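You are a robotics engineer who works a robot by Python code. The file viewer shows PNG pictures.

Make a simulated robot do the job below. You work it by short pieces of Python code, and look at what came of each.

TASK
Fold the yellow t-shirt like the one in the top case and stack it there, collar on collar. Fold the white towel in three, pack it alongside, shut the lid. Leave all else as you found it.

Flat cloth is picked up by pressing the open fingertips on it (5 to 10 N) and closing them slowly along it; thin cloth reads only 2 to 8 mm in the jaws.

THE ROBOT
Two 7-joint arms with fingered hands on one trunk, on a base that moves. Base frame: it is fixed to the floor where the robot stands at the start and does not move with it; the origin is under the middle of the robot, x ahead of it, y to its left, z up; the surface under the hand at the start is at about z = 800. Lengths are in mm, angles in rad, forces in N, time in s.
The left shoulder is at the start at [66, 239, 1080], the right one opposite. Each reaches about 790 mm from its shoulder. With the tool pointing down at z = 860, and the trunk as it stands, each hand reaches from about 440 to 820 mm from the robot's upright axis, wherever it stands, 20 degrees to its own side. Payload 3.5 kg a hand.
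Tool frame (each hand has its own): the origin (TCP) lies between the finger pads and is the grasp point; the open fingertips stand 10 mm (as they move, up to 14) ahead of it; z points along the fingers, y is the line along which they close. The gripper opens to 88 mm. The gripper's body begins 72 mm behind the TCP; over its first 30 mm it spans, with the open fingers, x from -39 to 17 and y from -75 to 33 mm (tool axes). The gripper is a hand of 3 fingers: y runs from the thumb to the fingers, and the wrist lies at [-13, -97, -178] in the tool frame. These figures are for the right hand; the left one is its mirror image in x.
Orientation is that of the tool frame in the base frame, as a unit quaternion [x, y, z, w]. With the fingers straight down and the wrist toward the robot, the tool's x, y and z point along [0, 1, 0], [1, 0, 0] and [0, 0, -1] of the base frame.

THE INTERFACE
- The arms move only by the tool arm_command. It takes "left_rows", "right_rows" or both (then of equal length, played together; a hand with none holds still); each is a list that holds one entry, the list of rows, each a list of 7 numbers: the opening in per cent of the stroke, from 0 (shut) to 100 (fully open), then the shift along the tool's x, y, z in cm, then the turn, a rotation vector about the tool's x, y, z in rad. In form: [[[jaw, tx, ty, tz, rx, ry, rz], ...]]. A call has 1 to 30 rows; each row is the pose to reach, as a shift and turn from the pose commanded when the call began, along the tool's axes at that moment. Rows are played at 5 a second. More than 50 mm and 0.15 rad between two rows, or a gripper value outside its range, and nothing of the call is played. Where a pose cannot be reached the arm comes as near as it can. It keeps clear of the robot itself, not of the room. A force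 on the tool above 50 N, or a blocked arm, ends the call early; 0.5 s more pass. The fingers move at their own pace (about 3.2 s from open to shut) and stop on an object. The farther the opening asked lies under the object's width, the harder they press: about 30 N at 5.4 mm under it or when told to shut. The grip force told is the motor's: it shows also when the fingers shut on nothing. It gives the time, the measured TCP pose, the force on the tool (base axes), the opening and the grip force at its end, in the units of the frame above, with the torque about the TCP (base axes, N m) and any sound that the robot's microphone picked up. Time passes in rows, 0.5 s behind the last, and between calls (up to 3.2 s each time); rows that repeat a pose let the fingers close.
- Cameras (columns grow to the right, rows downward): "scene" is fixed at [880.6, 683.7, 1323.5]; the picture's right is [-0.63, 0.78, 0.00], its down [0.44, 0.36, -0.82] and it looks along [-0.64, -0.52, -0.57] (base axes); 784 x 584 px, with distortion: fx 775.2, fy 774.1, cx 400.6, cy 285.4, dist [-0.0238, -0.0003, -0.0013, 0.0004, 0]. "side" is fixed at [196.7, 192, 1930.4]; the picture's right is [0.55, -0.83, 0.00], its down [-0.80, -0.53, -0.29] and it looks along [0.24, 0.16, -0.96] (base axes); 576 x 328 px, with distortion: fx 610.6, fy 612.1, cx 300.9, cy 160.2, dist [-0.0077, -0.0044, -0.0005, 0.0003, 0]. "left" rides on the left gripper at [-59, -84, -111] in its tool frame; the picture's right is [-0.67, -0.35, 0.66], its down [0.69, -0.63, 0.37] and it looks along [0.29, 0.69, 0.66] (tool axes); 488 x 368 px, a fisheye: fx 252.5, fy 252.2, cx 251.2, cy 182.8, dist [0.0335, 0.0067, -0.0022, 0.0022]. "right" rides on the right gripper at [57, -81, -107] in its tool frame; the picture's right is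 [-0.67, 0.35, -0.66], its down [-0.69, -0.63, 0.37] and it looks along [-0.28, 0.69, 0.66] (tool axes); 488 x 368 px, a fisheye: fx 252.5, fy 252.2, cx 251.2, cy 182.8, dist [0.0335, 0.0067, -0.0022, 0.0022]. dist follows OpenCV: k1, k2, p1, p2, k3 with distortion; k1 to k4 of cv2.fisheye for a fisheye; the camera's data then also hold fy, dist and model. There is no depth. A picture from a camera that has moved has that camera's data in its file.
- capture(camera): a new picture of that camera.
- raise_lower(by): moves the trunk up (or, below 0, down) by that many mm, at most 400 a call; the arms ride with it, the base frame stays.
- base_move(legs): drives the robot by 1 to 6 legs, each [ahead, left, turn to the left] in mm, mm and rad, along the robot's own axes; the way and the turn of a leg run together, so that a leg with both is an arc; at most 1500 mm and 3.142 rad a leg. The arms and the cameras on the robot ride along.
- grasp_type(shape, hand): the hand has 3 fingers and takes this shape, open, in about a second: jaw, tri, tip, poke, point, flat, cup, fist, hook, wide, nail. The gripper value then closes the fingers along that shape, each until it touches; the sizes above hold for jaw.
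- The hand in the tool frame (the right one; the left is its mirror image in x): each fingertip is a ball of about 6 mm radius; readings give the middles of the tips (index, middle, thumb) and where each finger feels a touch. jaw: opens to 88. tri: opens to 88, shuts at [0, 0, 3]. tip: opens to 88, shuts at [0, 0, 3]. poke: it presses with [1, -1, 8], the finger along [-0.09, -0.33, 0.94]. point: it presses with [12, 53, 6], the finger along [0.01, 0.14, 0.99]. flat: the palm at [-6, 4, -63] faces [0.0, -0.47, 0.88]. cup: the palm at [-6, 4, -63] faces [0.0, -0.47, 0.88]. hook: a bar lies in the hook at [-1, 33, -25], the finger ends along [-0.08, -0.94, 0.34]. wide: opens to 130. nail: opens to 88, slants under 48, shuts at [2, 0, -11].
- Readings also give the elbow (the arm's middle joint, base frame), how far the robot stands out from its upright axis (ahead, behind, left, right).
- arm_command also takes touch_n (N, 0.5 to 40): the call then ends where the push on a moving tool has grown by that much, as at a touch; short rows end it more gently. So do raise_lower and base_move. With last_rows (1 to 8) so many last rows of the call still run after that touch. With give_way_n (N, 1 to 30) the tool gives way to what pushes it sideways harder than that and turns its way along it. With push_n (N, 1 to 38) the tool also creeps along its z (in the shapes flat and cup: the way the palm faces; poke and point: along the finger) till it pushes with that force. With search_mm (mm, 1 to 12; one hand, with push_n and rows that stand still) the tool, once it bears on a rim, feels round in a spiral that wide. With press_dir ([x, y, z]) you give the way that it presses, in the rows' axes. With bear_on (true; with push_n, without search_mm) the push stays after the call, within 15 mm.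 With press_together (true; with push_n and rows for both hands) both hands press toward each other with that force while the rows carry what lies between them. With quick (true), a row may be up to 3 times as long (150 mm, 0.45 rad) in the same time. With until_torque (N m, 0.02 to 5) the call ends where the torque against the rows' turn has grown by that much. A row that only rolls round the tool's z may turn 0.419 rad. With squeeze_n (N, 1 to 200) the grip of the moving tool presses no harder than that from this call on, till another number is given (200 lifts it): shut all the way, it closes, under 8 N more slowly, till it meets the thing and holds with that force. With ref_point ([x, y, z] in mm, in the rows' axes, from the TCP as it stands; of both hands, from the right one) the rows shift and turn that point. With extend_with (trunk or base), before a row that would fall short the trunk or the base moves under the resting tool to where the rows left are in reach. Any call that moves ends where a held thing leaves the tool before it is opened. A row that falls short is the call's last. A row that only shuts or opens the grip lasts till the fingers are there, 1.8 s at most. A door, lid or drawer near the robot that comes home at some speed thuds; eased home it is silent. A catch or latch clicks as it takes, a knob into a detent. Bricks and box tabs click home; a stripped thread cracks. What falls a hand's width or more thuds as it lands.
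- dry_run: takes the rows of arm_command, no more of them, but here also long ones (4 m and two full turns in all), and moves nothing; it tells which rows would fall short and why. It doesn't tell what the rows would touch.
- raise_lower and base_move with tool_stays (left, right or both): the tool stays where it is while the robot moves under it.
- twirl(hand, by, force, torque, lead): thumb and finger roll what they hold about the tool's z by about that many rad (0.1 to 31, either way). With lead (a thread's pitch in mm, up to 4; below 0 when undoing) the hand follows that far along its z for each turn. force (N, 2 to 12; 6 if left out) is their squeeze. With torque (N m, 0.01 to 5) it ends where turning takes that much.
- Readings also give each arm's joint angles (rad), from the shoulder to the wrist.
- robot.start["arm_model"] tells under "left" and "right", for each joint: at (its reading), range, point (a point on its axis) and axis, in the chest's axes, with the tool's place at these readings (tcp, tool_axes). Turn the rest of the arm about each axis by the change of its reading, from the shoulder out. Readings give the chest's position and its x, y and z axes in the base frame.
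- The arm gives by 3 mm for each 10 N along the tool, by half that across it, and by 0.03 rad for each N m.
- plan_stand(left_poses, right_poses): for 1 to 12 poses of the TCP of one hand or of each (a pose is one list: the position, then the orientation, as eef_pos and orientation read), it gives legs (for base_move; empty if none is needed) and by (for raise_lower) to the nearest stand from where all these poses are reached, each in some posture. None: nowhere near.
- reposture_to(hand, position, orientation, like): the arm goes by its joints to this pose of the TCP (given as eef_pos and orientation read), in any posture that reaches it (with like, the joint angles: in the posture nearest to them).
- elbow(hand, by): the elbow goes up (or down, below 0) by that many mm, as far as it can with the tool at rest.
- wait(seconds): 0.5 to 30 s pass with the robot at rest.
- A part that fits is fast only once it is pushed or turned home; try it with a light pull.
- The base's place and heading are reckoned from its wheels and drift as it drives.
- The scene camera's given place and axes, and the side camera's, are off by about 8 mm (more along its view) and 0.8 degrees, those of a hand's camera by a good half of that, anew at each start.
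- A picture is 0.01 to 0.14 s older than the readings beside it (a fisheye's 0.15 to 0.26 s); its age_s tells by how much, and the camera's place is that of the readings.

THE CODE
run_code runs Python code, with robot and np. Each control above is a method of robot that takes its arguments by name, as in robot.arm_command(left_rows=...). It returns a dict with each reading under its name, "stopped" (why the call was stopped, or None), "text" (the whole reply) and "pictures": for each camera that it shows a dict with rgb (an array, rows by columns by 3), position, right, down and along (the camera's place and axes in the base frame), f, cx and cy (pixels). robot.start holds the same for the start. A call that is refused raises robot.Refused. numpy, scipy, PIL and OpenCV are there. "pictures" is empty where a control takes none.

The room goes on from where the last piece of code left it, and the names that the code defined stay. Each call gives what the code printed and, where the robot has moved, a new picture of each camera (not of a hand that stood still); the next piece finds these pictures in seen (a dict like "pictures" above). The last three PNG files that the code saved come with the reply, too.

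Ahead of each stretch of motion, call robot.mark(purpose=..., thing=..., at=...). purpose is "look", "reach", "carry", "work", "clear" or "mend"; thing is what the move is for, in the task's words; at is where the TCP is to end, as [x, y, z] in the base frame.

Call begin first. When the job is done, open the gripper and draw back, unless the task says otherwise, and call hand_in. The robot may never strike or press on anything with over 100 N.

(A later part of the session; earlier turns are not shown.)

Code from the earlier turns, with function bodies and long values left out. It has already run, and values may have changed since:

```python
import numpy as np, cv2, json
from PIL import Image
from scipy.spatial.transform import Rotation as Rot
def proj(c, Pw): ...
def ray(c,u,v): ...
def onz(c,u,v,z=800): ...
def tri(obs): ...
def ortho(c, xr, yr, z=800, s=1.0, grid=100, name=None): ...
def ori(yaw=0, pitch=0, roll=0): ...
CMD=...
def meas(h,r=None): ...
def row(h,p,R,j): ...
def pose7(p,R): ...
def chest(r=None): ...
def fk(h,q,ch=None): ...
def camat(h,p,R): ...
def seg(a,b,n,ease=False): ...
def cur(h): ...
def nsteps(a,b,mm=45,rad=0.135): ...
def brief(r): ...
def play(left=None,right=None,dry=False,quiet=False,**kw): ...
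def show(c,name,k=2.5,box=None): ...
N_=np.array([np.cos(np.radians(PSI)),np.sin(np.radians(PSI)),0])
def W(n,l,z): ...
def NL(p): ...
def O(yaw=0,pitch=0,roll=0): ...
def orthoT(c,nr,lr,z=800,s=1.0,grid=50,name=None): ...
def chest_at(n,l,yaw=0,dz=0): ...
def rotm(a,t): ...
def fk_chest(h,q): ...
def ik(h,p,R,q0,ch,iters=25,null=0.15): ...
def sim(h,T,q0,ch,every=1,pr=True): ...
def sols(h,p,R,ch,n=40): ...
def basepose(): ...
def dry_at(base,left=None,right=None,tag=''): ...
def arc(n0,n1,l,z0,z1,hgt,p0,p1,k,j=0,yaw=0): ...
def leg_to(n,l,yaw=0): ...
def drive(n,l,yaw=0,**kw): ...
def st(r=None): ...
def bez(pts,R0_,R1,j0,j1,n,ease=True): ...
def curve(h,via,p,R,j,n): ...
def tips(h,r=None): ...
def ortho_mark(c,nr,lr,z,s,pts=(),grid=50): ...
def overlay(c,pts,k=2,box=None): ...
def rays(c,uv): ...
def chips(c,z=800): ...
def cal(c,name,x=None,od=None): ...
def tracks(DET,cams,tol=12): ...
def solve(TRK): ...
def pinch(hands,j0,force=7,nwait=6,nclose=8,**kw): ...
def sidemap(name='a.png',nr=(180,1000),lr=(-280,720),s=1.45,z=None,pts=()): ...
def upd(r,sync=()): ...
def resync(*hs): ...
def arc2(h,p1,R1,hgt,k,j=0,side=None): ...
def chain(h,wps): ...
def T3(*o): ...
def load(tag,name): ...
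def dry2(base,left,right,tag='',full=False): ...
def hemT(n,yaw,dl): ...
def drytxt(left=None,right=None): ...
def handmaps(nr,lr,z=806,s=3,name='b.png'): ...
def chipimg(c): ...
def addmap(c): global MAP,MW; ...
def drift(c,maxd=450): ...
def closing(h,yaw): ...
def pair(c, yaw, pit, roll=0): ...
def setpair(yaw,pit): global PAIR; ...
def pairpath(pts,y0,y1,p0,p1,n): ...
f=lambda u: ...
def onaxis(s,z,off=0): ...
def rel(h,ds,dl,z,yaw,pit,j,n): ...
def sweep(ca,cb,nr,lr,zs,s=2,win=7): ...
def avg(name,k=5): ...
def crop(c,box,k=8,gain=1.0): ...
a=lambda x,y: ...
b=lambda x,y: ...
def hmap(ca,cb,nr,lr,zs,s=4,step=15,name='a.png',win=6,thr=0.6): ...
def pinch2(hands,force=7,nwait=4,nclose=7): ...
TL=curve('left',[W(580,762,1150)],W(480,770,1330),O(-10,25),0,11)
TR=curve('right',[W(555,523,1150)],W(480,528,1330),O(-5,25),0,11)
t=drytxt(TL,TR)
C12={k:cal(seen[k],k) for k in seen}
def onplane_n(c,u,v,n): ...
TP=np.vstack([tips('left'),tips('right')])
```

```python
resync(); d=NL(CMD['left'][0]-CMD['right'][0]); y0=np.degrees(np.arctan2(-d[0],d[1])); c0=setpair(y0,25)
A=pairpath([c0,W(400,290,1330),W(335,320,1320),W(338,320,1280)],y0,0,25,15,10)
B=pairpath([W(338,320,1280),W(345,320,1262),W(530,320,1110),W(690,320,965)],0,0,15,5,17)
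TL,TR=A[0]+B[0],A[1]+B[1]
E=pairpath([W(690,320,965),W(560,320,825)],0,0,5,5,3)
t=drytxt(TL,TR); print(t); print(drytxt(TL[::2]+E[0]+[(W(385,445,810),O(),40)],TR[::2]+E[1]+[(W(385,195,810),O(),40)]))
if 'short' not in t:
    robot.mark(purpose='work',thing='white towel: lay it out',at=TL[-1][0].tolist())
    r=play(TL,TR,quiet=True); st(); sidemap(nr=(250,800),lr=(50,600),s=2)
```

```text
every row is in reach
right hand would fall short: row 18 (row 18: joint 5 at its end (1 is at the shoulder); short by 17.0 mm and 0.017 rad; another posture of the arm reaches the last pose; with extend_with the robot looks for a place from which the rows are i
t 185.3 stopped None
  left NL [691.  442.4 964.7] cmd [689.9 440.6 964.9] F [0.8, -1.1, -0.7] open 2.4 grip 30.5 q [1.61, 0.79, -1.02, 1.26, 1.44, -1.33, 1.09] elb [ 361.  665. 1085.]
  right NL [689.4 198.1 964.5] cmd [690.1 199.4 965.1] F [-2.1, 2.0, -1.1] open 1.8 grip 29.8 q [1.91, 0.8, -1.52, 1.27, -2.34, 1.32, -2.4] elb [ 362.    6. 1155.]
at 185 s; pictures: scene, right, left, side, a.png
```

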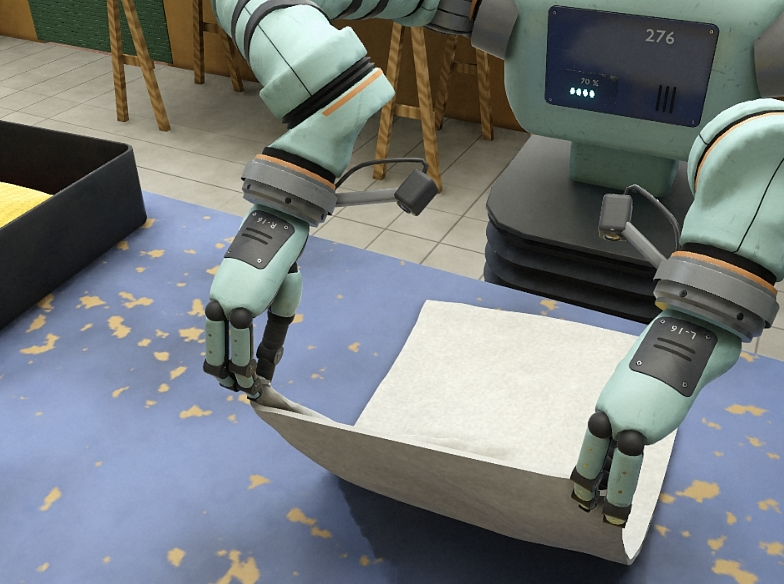

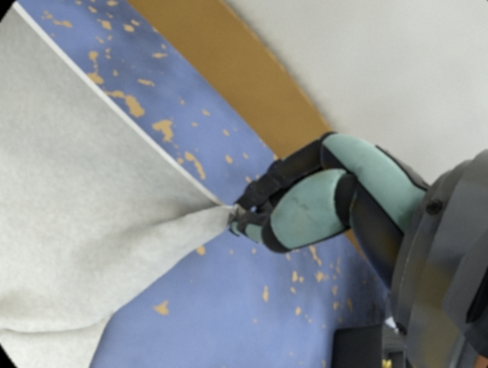

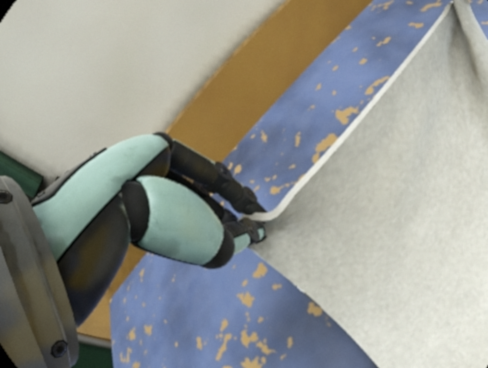

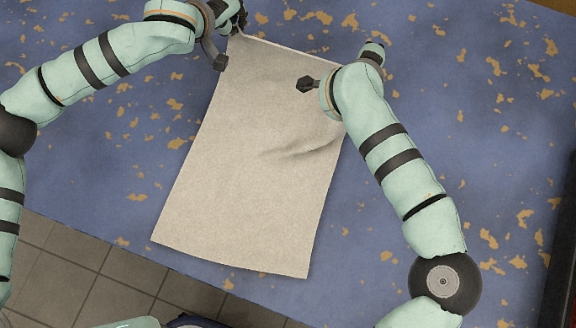

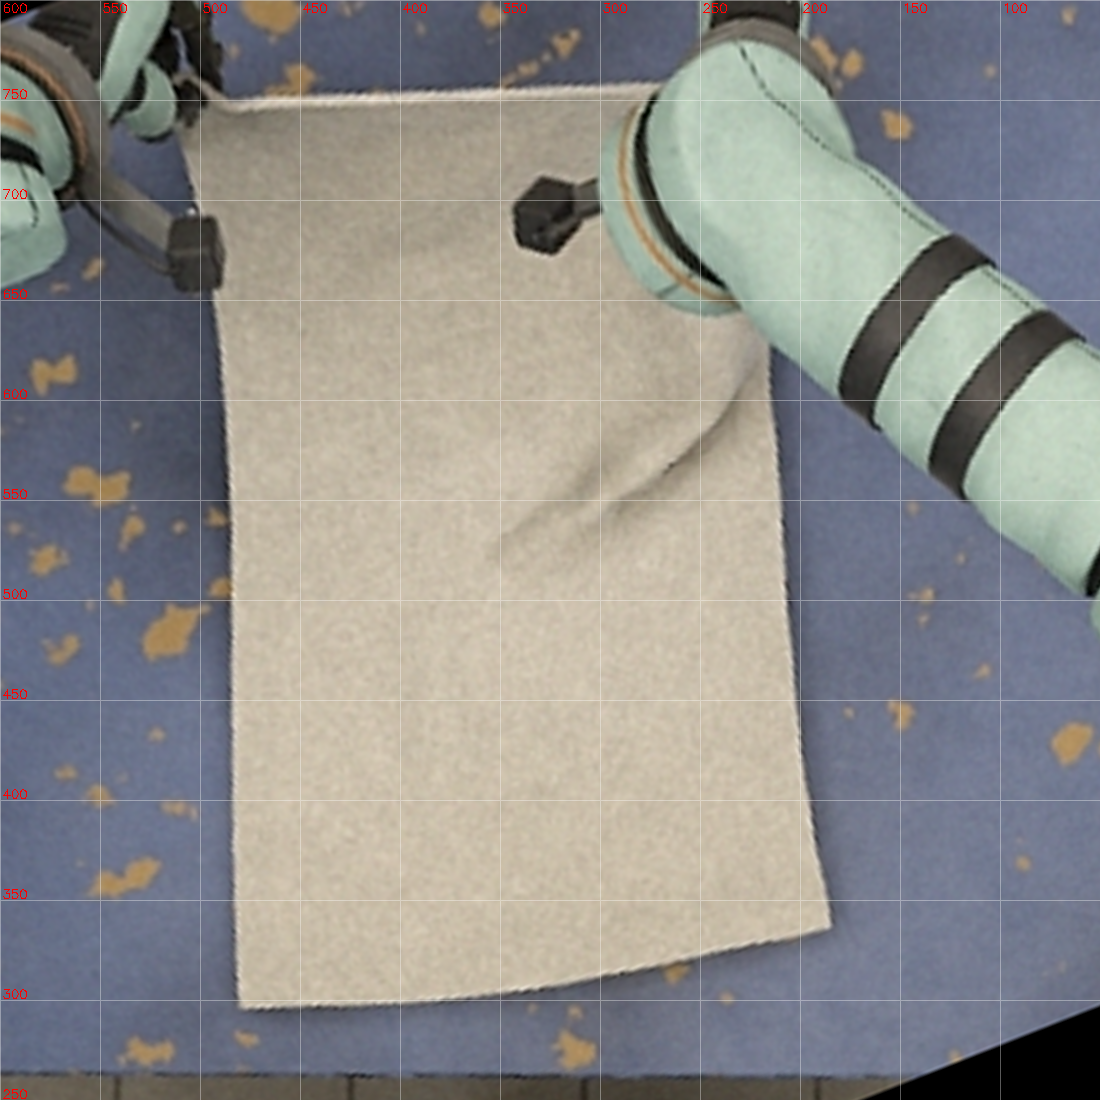

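```python
import inspect
st()
print(basepose())
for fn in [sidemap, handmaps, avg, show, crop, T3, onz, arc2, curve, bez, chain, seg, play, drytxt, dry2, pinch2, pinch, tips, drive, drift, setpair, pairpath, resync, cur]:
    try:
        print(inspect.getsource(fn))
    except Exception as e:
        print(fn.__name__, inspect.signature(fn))
```

```text
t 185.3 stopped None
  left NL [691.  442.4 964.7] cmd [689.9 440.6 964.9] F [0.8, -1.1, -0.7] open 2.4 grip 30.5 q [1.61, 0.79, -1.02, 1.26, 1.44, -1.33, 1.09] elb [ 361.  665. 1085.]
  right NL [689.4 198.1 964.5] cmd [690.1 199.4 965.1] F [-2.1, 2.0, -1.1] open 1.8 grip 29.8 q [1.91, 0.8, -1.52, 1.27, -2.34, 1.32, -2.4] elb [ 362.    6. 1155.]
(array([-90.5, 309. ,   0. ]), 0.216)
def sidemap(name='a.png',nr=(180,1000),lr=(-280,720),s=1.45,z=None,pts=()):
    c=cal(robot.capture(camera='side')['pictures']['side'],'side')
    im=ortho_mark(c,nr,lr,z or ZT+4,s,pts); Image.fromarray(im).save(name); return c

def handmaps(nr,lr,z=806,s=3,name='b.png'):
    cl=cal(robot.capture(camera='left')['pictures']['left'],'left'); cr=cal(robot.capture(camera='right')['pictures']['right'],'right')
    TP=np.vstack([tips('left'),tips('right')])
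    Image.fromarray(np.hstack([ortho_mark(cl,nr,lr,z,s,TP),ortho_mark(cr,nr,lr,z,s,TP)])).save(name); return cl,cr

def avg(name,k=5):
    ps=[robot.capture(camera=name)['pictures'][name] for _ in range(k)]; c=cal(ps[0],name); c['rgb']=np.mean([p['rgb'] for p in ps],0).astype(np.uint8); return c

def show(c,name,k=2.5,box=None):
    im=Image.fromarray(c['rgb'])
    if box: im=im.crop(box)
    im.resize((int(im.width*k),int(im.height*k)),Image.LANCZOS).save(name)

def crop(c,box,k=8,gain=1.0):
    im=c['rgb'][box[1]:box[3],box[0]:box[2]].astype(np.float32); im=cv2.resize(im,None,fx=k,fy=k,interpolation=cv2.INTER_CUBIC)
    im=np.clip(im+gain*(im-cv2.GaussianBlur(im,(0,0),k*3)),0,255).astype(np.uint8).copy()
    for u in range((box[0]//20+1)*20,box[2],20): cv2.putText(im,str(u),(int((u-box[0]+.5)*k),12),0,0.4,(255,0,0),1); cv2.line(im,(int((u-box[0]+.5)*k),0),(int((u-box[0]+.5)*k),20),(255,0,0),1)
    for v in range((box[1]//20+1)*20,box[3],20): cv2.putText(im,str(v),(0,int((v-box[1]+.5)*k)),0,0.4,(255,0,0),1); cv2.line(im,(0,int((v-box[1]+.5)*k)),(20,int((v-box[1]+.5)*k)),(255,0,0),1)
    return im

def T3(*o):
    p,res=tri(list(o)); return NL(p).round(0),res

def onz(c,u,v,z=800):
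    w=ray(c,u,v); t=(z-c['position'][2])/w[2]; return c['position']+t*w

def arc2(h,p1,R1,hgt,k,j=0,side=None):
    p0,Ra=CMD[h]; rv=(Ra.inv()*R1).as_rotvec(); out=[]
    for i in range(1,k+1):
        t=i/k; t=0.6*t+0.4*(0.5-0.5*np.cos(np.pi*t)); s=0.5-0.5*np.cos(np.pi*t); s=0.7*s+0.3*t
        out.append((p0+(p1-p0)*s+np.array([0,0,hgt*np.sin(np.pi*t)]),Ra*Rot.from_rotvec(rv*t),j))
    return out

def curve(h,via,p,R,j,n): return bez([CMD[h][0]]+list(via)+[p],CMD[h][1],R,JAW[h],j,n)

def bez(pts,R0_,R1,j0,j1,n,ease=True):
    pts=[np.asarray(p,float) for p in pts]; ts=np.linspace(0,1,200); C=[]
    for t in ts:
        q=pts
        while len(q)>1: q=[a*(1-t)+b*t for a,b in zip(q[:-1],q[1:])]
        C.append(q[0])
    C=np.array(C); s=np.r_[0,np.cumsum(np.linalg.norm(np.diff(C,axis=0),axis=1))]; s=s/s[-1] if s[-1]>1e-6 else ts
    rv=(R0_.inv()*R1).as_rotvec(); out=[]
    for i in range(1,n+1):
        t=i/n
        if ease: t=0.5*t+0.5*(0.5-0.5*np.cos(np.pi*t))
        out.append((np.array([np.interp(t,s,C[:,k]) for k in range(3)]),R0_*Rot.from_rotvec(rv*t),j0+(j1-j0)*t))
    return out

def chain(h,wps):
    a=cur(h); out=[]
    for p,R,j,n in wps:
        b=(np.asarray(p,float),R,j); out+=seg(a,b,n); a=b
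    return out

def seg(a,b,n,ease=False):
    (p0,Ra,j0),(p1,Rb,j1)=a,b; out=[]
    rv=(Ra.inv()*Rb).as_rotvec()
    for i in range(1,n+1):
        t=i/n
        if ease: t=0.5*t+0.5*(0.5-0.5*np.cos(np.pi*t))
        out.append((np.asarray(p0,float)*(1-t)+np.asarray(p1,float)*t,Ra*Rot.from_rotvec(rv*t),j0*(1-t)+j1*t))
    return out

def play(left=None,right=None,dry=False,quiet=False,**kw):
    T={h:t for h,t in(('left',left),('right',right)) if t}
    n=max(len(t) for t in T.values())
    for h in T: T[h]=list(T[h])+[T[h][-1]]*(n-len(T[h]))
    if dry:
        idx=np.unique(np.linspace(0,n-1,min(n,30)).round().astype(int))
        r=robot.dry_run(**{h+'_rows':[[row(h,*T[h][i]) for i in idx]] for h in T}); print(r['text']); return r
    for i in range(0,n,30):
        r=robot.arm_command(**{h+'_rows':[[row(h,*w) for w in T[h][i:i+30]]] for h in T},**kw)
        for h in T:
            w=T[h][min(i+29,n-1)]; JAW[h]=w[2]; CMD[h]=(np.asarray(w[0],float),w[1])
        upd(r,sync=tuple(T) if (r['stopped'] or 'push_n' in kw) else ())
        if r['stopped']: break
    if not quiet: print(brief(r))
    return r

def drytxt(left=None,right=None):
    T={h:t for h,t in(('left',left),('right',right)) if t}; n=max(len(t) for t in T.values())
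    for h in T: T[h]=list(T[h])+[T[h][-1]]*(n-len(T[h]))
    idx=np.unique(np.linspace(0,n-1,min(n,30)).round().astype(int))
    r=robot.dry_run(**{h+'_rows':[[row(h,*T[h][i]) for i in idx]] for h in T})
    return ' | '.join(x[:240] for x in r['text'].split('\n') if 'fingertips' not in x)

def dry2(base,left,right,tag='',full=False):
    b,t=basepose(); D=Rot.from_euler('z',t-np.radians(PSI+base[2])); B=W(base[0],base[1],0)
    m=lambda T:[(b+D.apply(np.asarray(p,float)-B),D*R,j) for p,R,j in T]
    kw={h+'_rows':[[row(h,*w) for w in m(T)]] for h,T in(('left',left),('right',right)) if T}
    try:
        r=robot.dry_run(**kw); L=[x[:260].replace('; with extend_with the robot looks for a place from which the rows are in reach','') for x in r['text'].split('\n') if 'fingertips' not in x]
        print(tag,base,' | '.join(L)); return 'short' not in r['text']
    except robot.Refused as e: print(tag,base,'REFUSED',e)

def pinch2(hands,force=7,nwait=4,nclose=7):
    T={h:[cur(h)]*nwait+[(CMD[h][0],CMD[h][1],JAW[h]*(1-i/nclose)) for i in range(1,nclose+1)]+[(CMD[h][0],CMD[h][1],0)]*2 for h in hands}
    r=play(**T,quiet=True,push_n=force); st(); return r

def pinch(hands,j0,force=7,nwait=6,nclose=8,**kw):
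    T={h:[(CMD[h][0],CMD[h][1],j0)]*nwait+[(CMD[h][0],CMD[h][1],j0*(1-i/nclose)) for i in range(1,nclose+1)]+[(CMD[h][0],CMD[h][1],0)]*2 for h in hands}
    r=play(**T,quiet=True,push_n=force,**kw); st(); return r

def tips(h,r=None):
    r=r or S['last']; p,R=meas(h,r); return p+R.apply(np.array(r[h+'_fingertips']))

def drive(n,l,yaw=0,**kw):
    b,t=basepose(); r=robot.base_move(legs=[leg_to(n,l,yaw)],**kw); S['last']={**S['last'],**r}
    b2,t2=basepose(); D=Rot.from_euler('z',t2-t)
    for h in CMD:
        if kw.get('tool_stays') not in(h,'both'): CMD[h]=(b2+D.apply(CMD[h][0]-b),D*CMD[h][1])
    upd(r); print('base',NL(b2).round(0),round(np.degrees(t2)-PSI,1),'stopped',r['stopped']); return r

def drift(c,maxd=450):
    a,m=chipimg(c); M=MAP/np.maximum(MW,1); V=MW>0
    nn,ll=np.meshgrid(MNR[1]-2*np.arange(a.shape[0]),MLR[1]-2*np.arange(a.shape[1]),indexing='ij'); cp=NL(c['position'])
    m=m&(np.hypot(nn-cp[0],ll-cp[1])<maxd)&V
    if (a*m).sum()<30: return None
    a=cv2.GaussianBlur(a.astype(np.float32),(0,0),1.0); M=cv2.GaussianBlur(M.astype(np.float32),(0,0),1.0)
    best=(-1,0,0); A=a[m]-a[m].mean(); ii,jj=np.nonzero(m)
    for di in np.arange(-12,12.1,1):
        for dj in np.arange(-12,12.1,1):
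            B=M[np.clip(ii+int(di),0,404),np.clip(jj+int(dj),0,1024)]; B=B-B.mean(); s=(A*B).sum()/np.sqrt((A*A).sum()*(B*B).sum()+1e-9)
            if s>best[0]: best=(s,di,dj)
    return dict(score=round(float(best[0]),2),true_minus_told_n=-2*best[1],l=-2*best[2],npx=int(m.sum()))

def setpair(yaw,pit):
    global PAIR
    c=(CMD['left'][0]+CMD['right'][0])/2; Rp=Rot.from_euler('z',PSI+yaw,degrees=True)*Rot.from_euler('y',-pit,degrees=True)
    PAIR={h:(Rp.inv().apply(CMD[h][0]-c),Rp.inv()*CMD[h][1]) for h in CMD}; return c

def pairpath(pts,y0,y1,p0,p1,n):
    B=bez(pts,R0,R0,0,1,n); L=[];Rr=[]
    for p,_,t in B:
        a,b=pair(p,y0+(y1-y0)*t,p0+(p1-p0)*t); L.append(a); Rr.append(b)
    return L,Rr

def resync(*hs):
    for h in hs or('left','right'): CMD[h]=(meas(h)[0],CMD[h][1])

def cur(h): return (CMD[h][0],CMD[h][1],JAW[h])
at 185 s; pictures: none, as the robot has not moved
```

```python
cs=sidemap('a.png',nr=(220,800),lr=(100,580),s=2.0)
sc=avg('scene',3); show(sc,'b.png',1.6)
cl=avg('left',2); cr=avg('right',2)
Image.fromarray(np.hstack([cv2.resize(cl['rgb'],None,fx=1.8,fy=1.8,interpolation=cv2.INTER_CUBIC),cv2.resize(cr['rgb'],None,fx=1.8,fy=1.8,interpolation=cv2.INTER_CUBIC)])).save('c.png')
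print(drift(cl,700),drift(cr,700))
```

```text
{'score': 0.81, 'true_minus_told_n': np.float64(-14.0), 'l': np.float64(14.0), 'npx': 15813} {'score': 0.8, 'true_minus_told_n': np.float64(-6.0), 'l': np.float64(12.0), 'npx': 24961}
at 185 s; pictures: a.png, b.png, c.png
```

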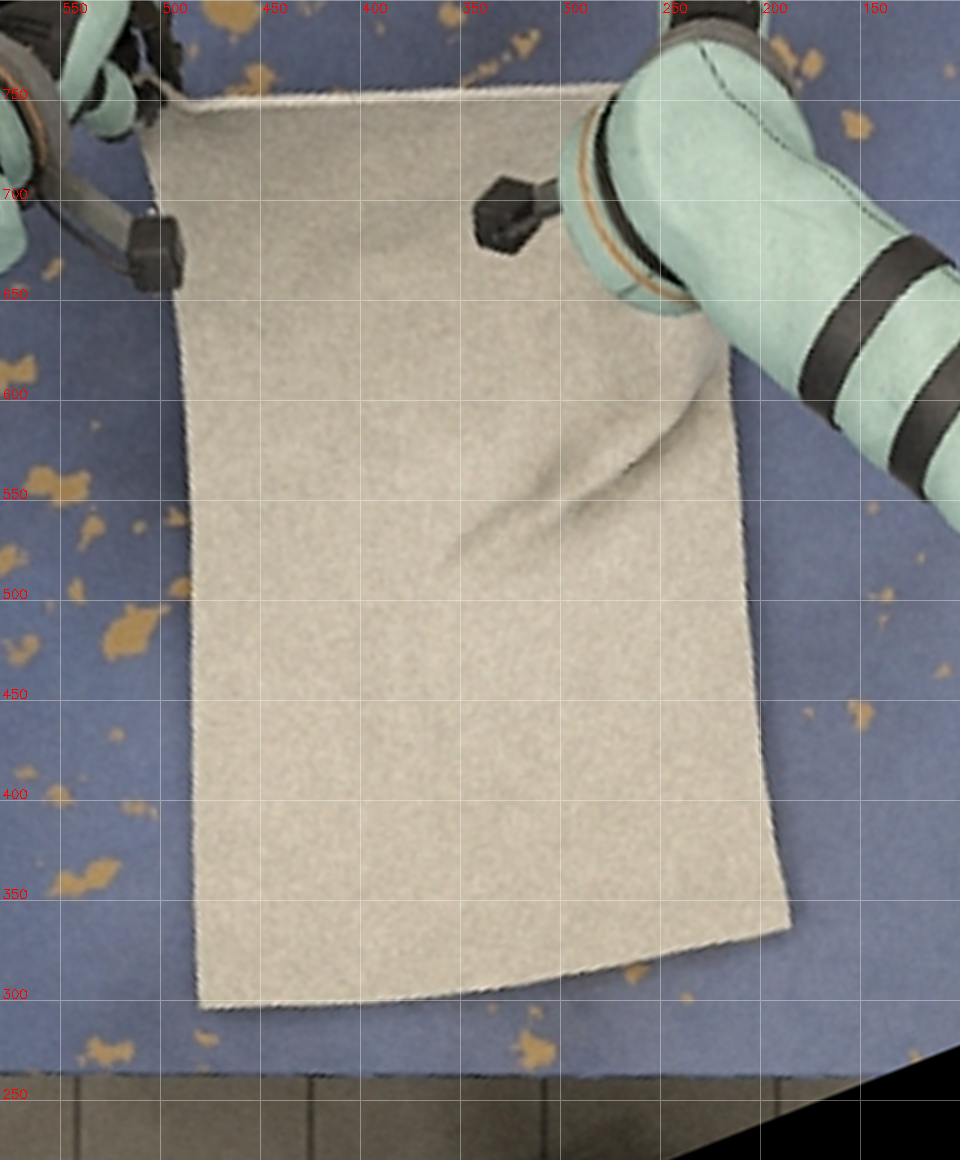

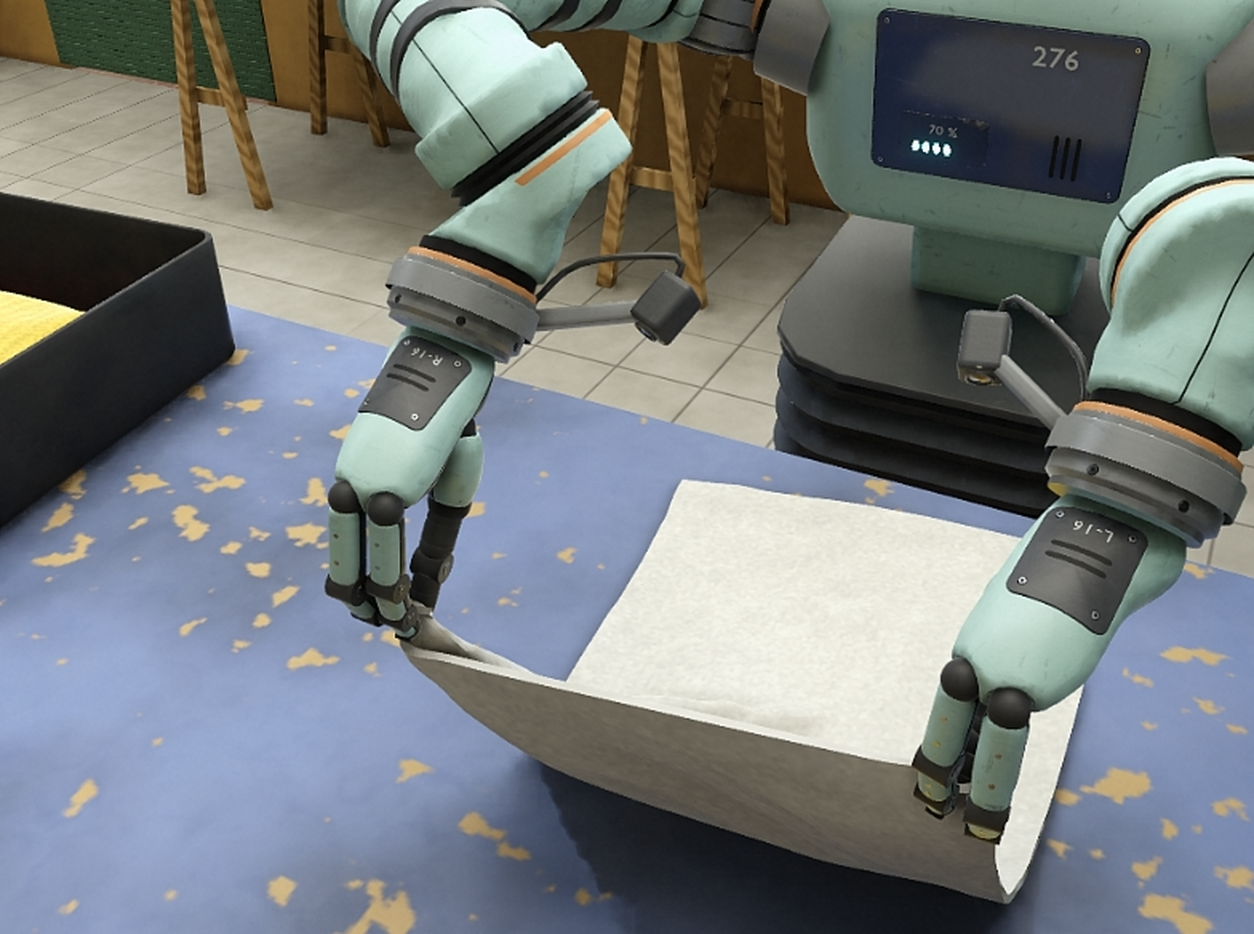

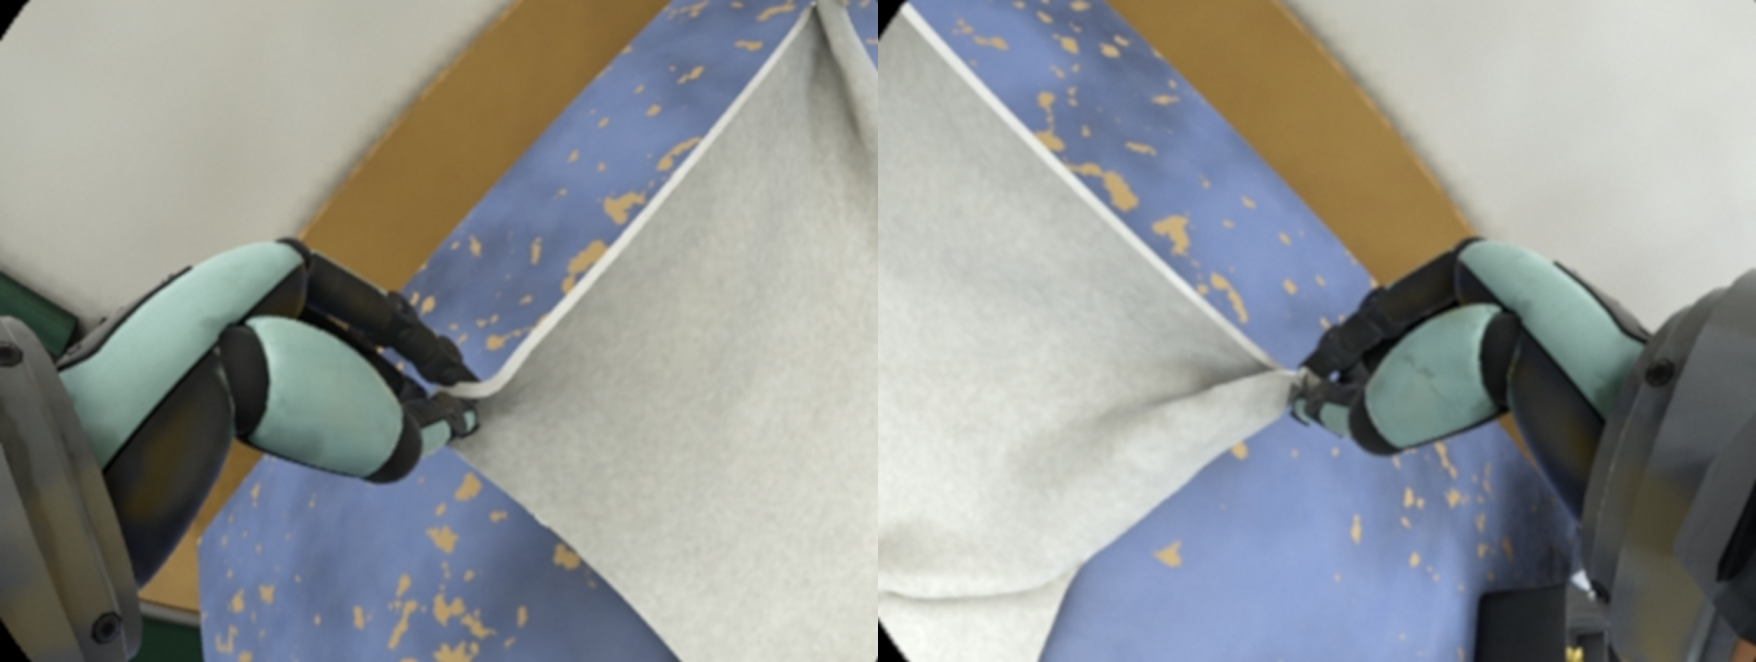

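```python
sc=avg('scene',6); cr=avg('right',5); cl=avg('left',5)
Image.fromarray(crop(sc,(200,340,400,490),6,0.6)).save('a.png')
Image.fromarray(crop(cr,(20,150,290,368),4,0.6)).save('b.png')
Image.fromarray(crop(cl,(200,0,488,300),4,0.6)).save('c.png')
print(tips('left').round(0),[NL(p).round(0) for p in tips('left')],[NL(p).round(0) for p in tips('right')])
```

```text
[[590. 572. 963.]
 [584. 590. 963.]
 [582. 578. 965.]] [array([698., 434., 963.]), array([696., 453., 963.]), array([691., 442., 965.])] [array([700., 202., 961.]), array([694., 189., 963.]), array([685., 200., 963.])]
at 185 s; pictures: a.png, b.png, c.png
```

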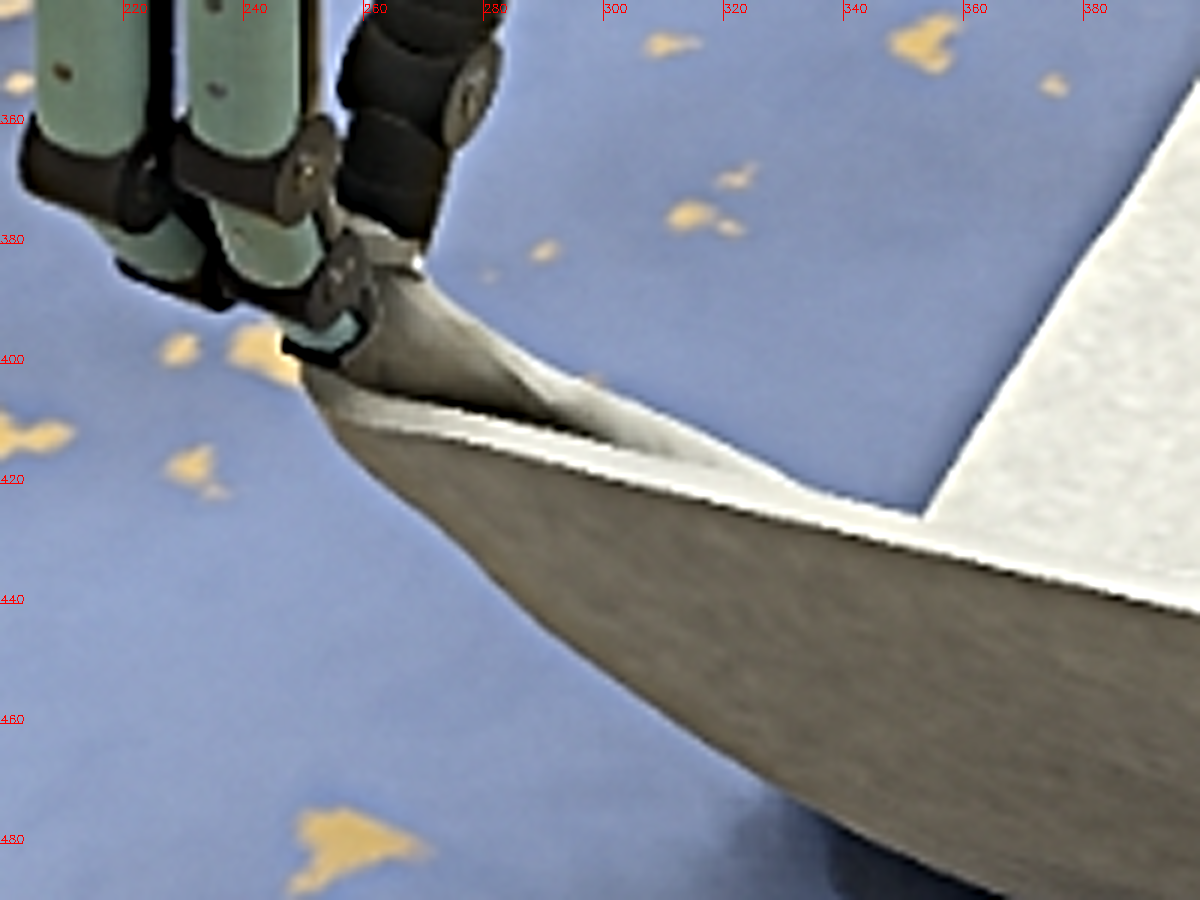

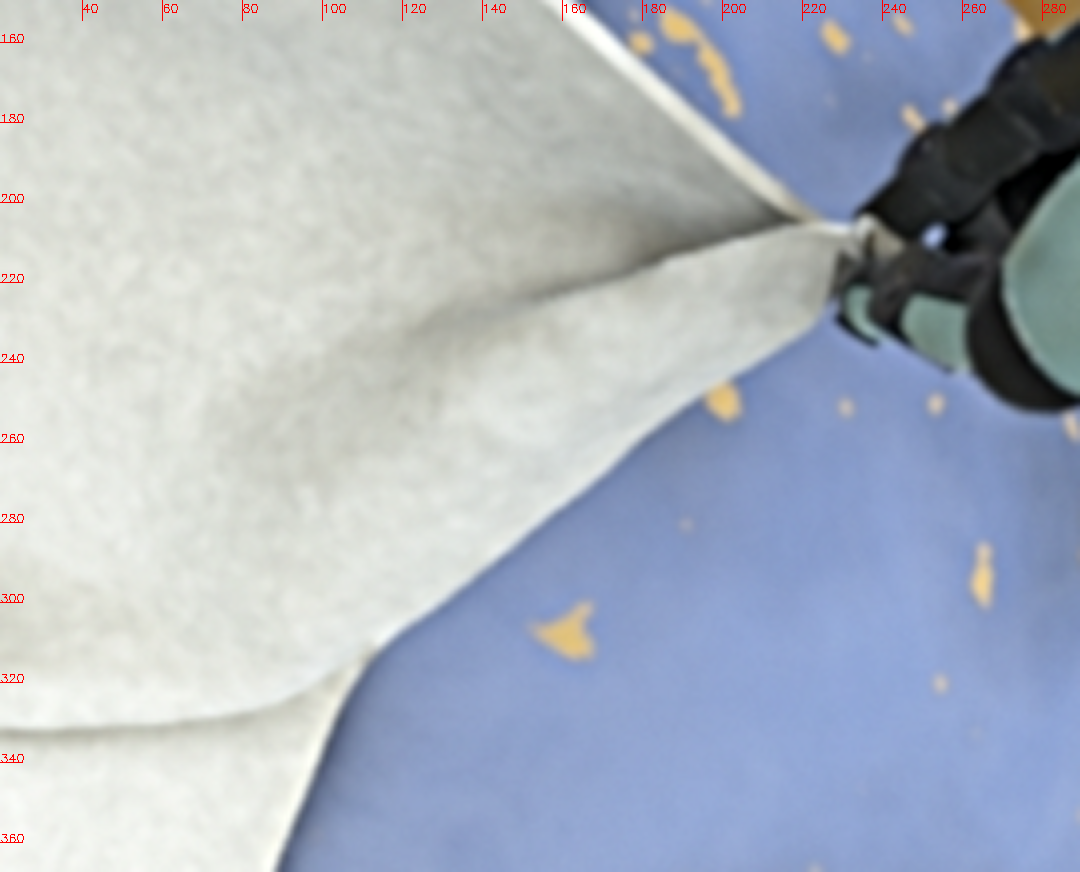

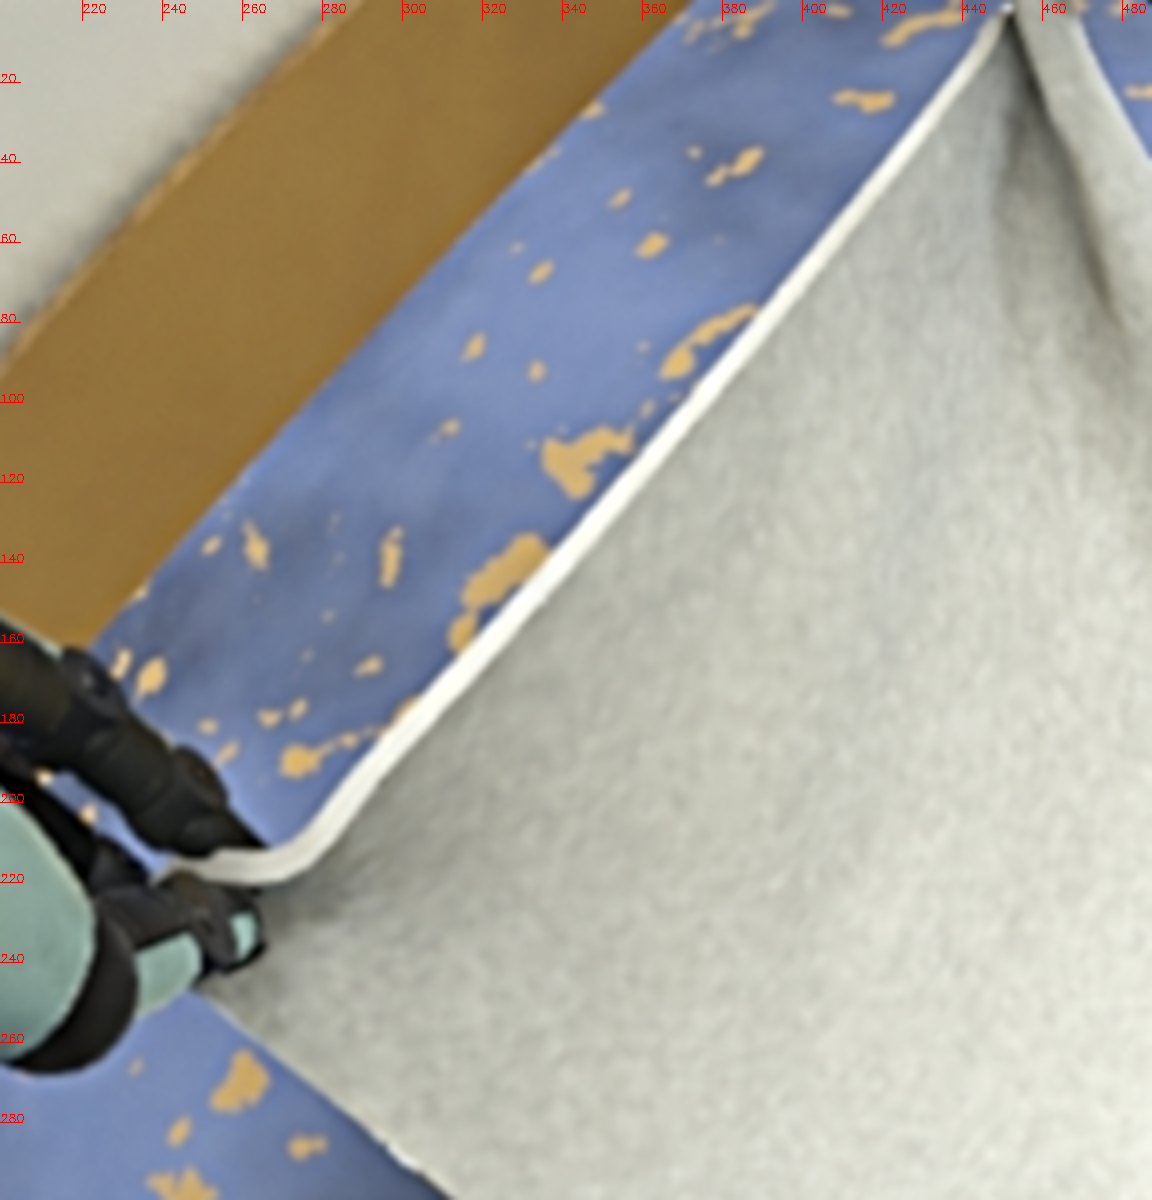

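```python
print([ (h,CMD[h][1].as_quat().round(3)) for h in CMD], O(0,5).as_quat().round(3))
RL0,RR0=CMD['left'][1],CMD['right'][1]
def pitched(R,dp): 
    ax=W(0,1,0)-W(0,0,0)
    return Rot.from_rotvec(-np.radians(dp)*ax)*R
print(pitched(O(0,0),5).as_quat().round(3))
for h in CMD: print(h,np.degrees((O(0,5).inv()*CMD[h][1]).as_rotvec()).round(1))
TL=curve('left',[W(735,441,975)],W(760,440.5,1003),pitched(RL0,5),0,9)
TR=curve('right',[W(715,199.5,970)],W(733,200.5,985),pitched(RR0,5),0,9)
print(drytxt(TL,TR))
```

```text
[('left', array([0.688, 0.724, 0.013, 0.053])), ('right', array([0.659, 0.751, 0.023, 0.041]))] [0.627 0.778 0.034 0.027]
[0.627 0.778 0.034 0.027]
left [ 0.  -4.3  9.1]
right [ 0.  -2.1  4.6]
every row is in reach
at 185 s; pictures: scene, side
```

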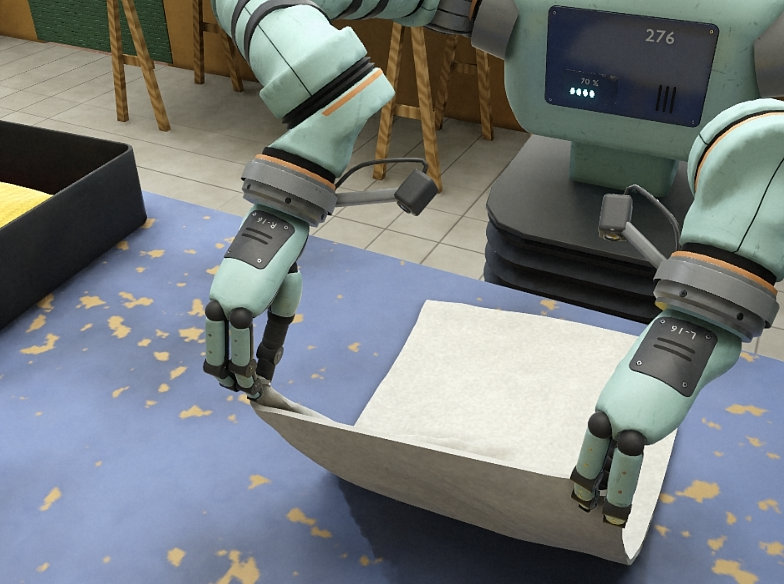

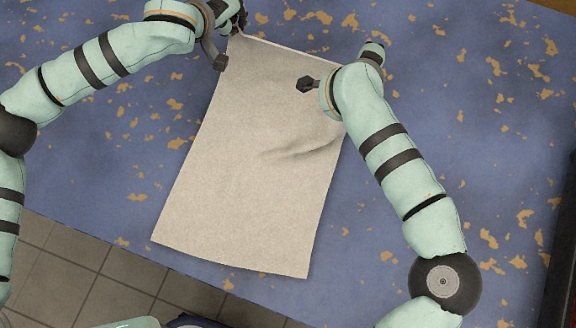

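```python
FL=bez([TL[-1][0],W(765,440.5,935),W(690,440.5,905),W(611,440,824)],TL[-1][1],O(-5,-10),0,0,14)
FR=bez([TR[-1][0],W(760,200.5,905),W(700,200.5,885),W(642,201,824)],TR[-1][1],O(-5,-10),0,0,14)
print(drytxt(TL+FL,TR+FR))
print([round(float(np.linalg.norm(a[0]-b[0]))) for a,b in zip(TL+FL,TR+FR)])
robot.mark(purpose='work',thing='white towel',at=list(map(float,TL[-1][0])))
r=play(TL,TR,quiet=True); st()
cs=sidemap('a.png',nr=(280,860),lr=(100,580),s=2.0)
```

```text
every row is in reach
[241, 241, 241, 242, 242, 242, 242, 242, 242, 242, 241, 241, 240, 240, 240, 241, 241, 241, 241, 241, 241, 241, 241]
t 187.7 stopped None
  left NL [ 761.7  441.6 1002.6] cmd [ 760.   440.5 1003. ] F [1.0, -2.0, 0.0] open 2.4 grip 30.1 q [1.74, 0.59, -0.97, 0.77, 1.42, -1.18, 0.74] elb [ 377.  598. 1106.]
  right NL [732.8 198.4 984.7] cmd [733.  200.5 985. ] F [-2.4, 0.1, -1.1] open 1.8 grip 29.9 q [1.91, 0.71, -1.5, 1.05, -2.33, 1.22, -2.47] elb [ 370.   32. 1151.]
at 188 s; pictures: scene, right, left, side, a.png
```

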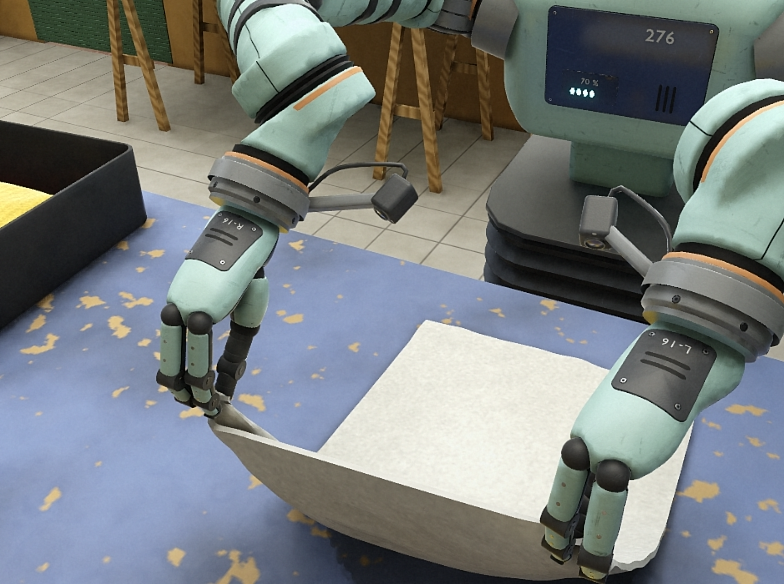

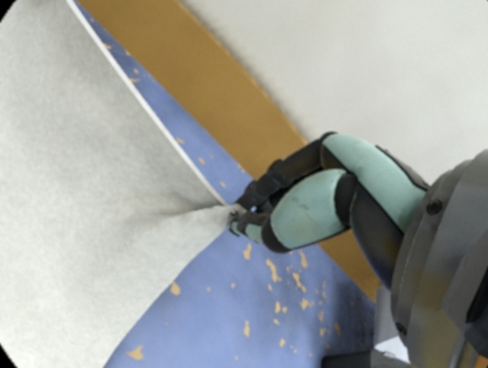

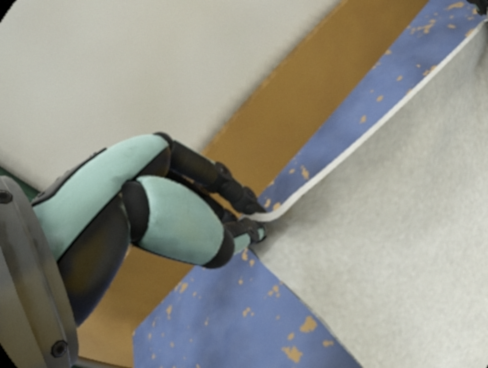

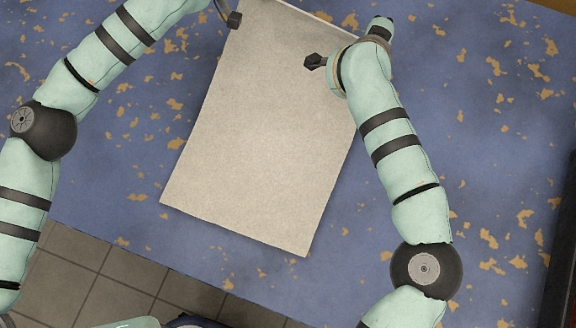

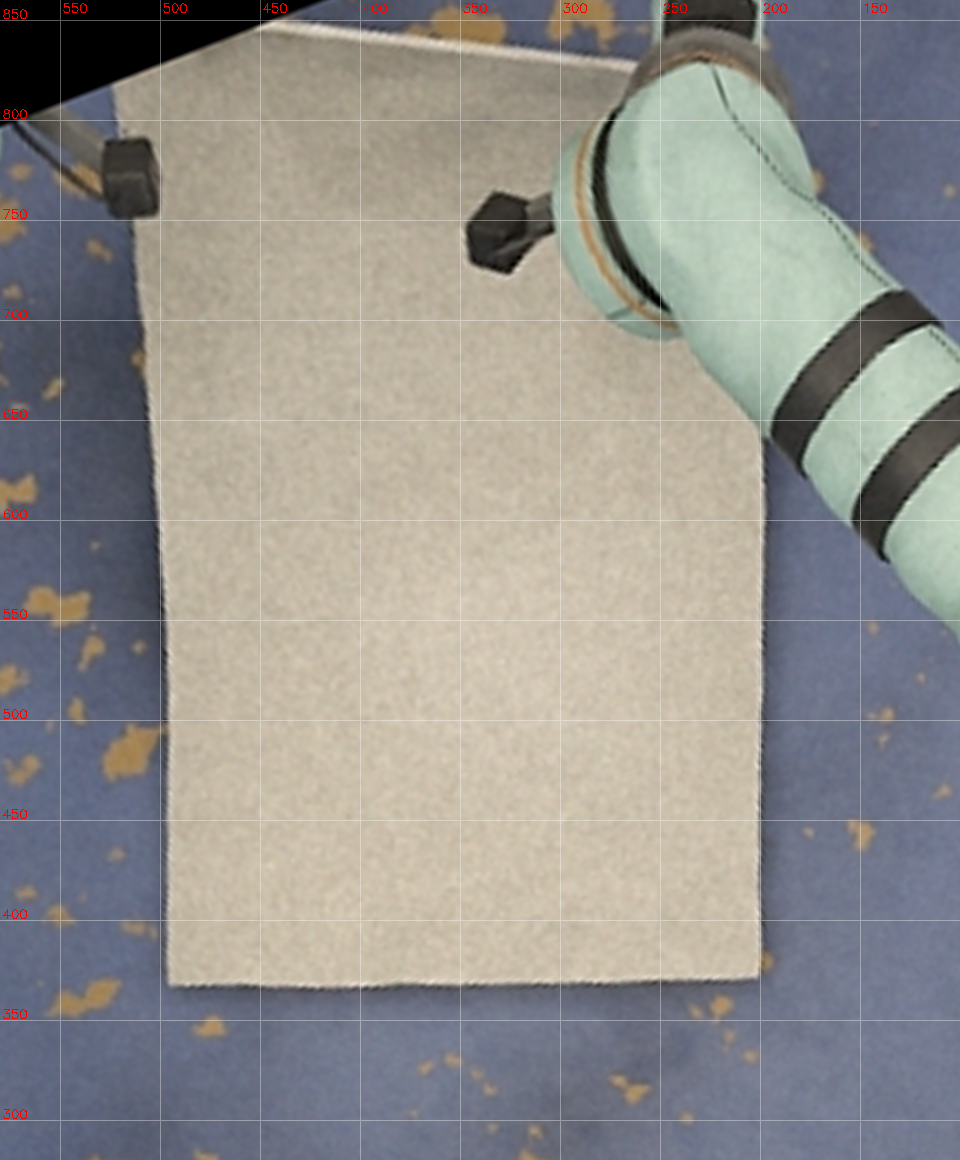

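```python
A=curve('left',[],W(768,446,1033),CMD['left'][1],0,4); B=curve('right',[],W(742,206,1015),CMD['right'][1],0,4)
FL=bez([A[-1][0],W(772,452,975),W(742,462,945)],A[-1][1],O(-7,2),0,0,7)
FR=bez([B[-1][0],W(757,213,950),W(742,224,912)],B[-1][1],O(-5,2),0,0,7)
t=drytxt(A+FL,B+FR); print(t)
print([round(float(np.linalg.norm(a[0]-b[0]))) for a,b in zip(A+FL,B+FR)])
if 'short' not in t:
    robot.mark(purpose='work',thing='white towel',at=list(map(float,FL[-1][0])))
    r=play(A+FL,B+FR,quiet=True); st()
    cs=sidemap('a.png',nr=(280,860),lr=(100,580),s=2.0)
    cl=avg('left',2); cr=avg('right',2); print(drift(cl,700),drift(cr,700))
```

```text
every row is in reach
[242, 242, 242, 242, 242, 242, 241, 241, 241, 240, 240]
t 190.5 stopped None
  left NL [744.  463.6 944.9] cmd [742. 462. 945.] F [0.6, -0.7, -1.1] open 2.4 grip 29.9 q [1.67, 0.59, -0.97, 0.79, 1.42, -1.3, 0.8] elb [ 376.  605. 1082.]
  right NL [743.2 222.  911.1] cmd [742. 224. 912.] F [-0.7, -0.1, -0.9] open 1.8 grip 29.9 q [1.82, 0.49, -1.48, 0.71, -2.19, 1.17, -2.62] elb [ 381.   86. 1107.]
{'score': 0.86, 'true_minus_told_n': np.float64(-12.0), 'l': np.float64(14.0), 'npx': 9524} {'score': 0.86, 'true_minus_told_n': np.float64(-6.0), 'l': np.float64(12.0), 'npx': 21247}
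at 191 s; pictures: scene, right, left, side, a.png
```

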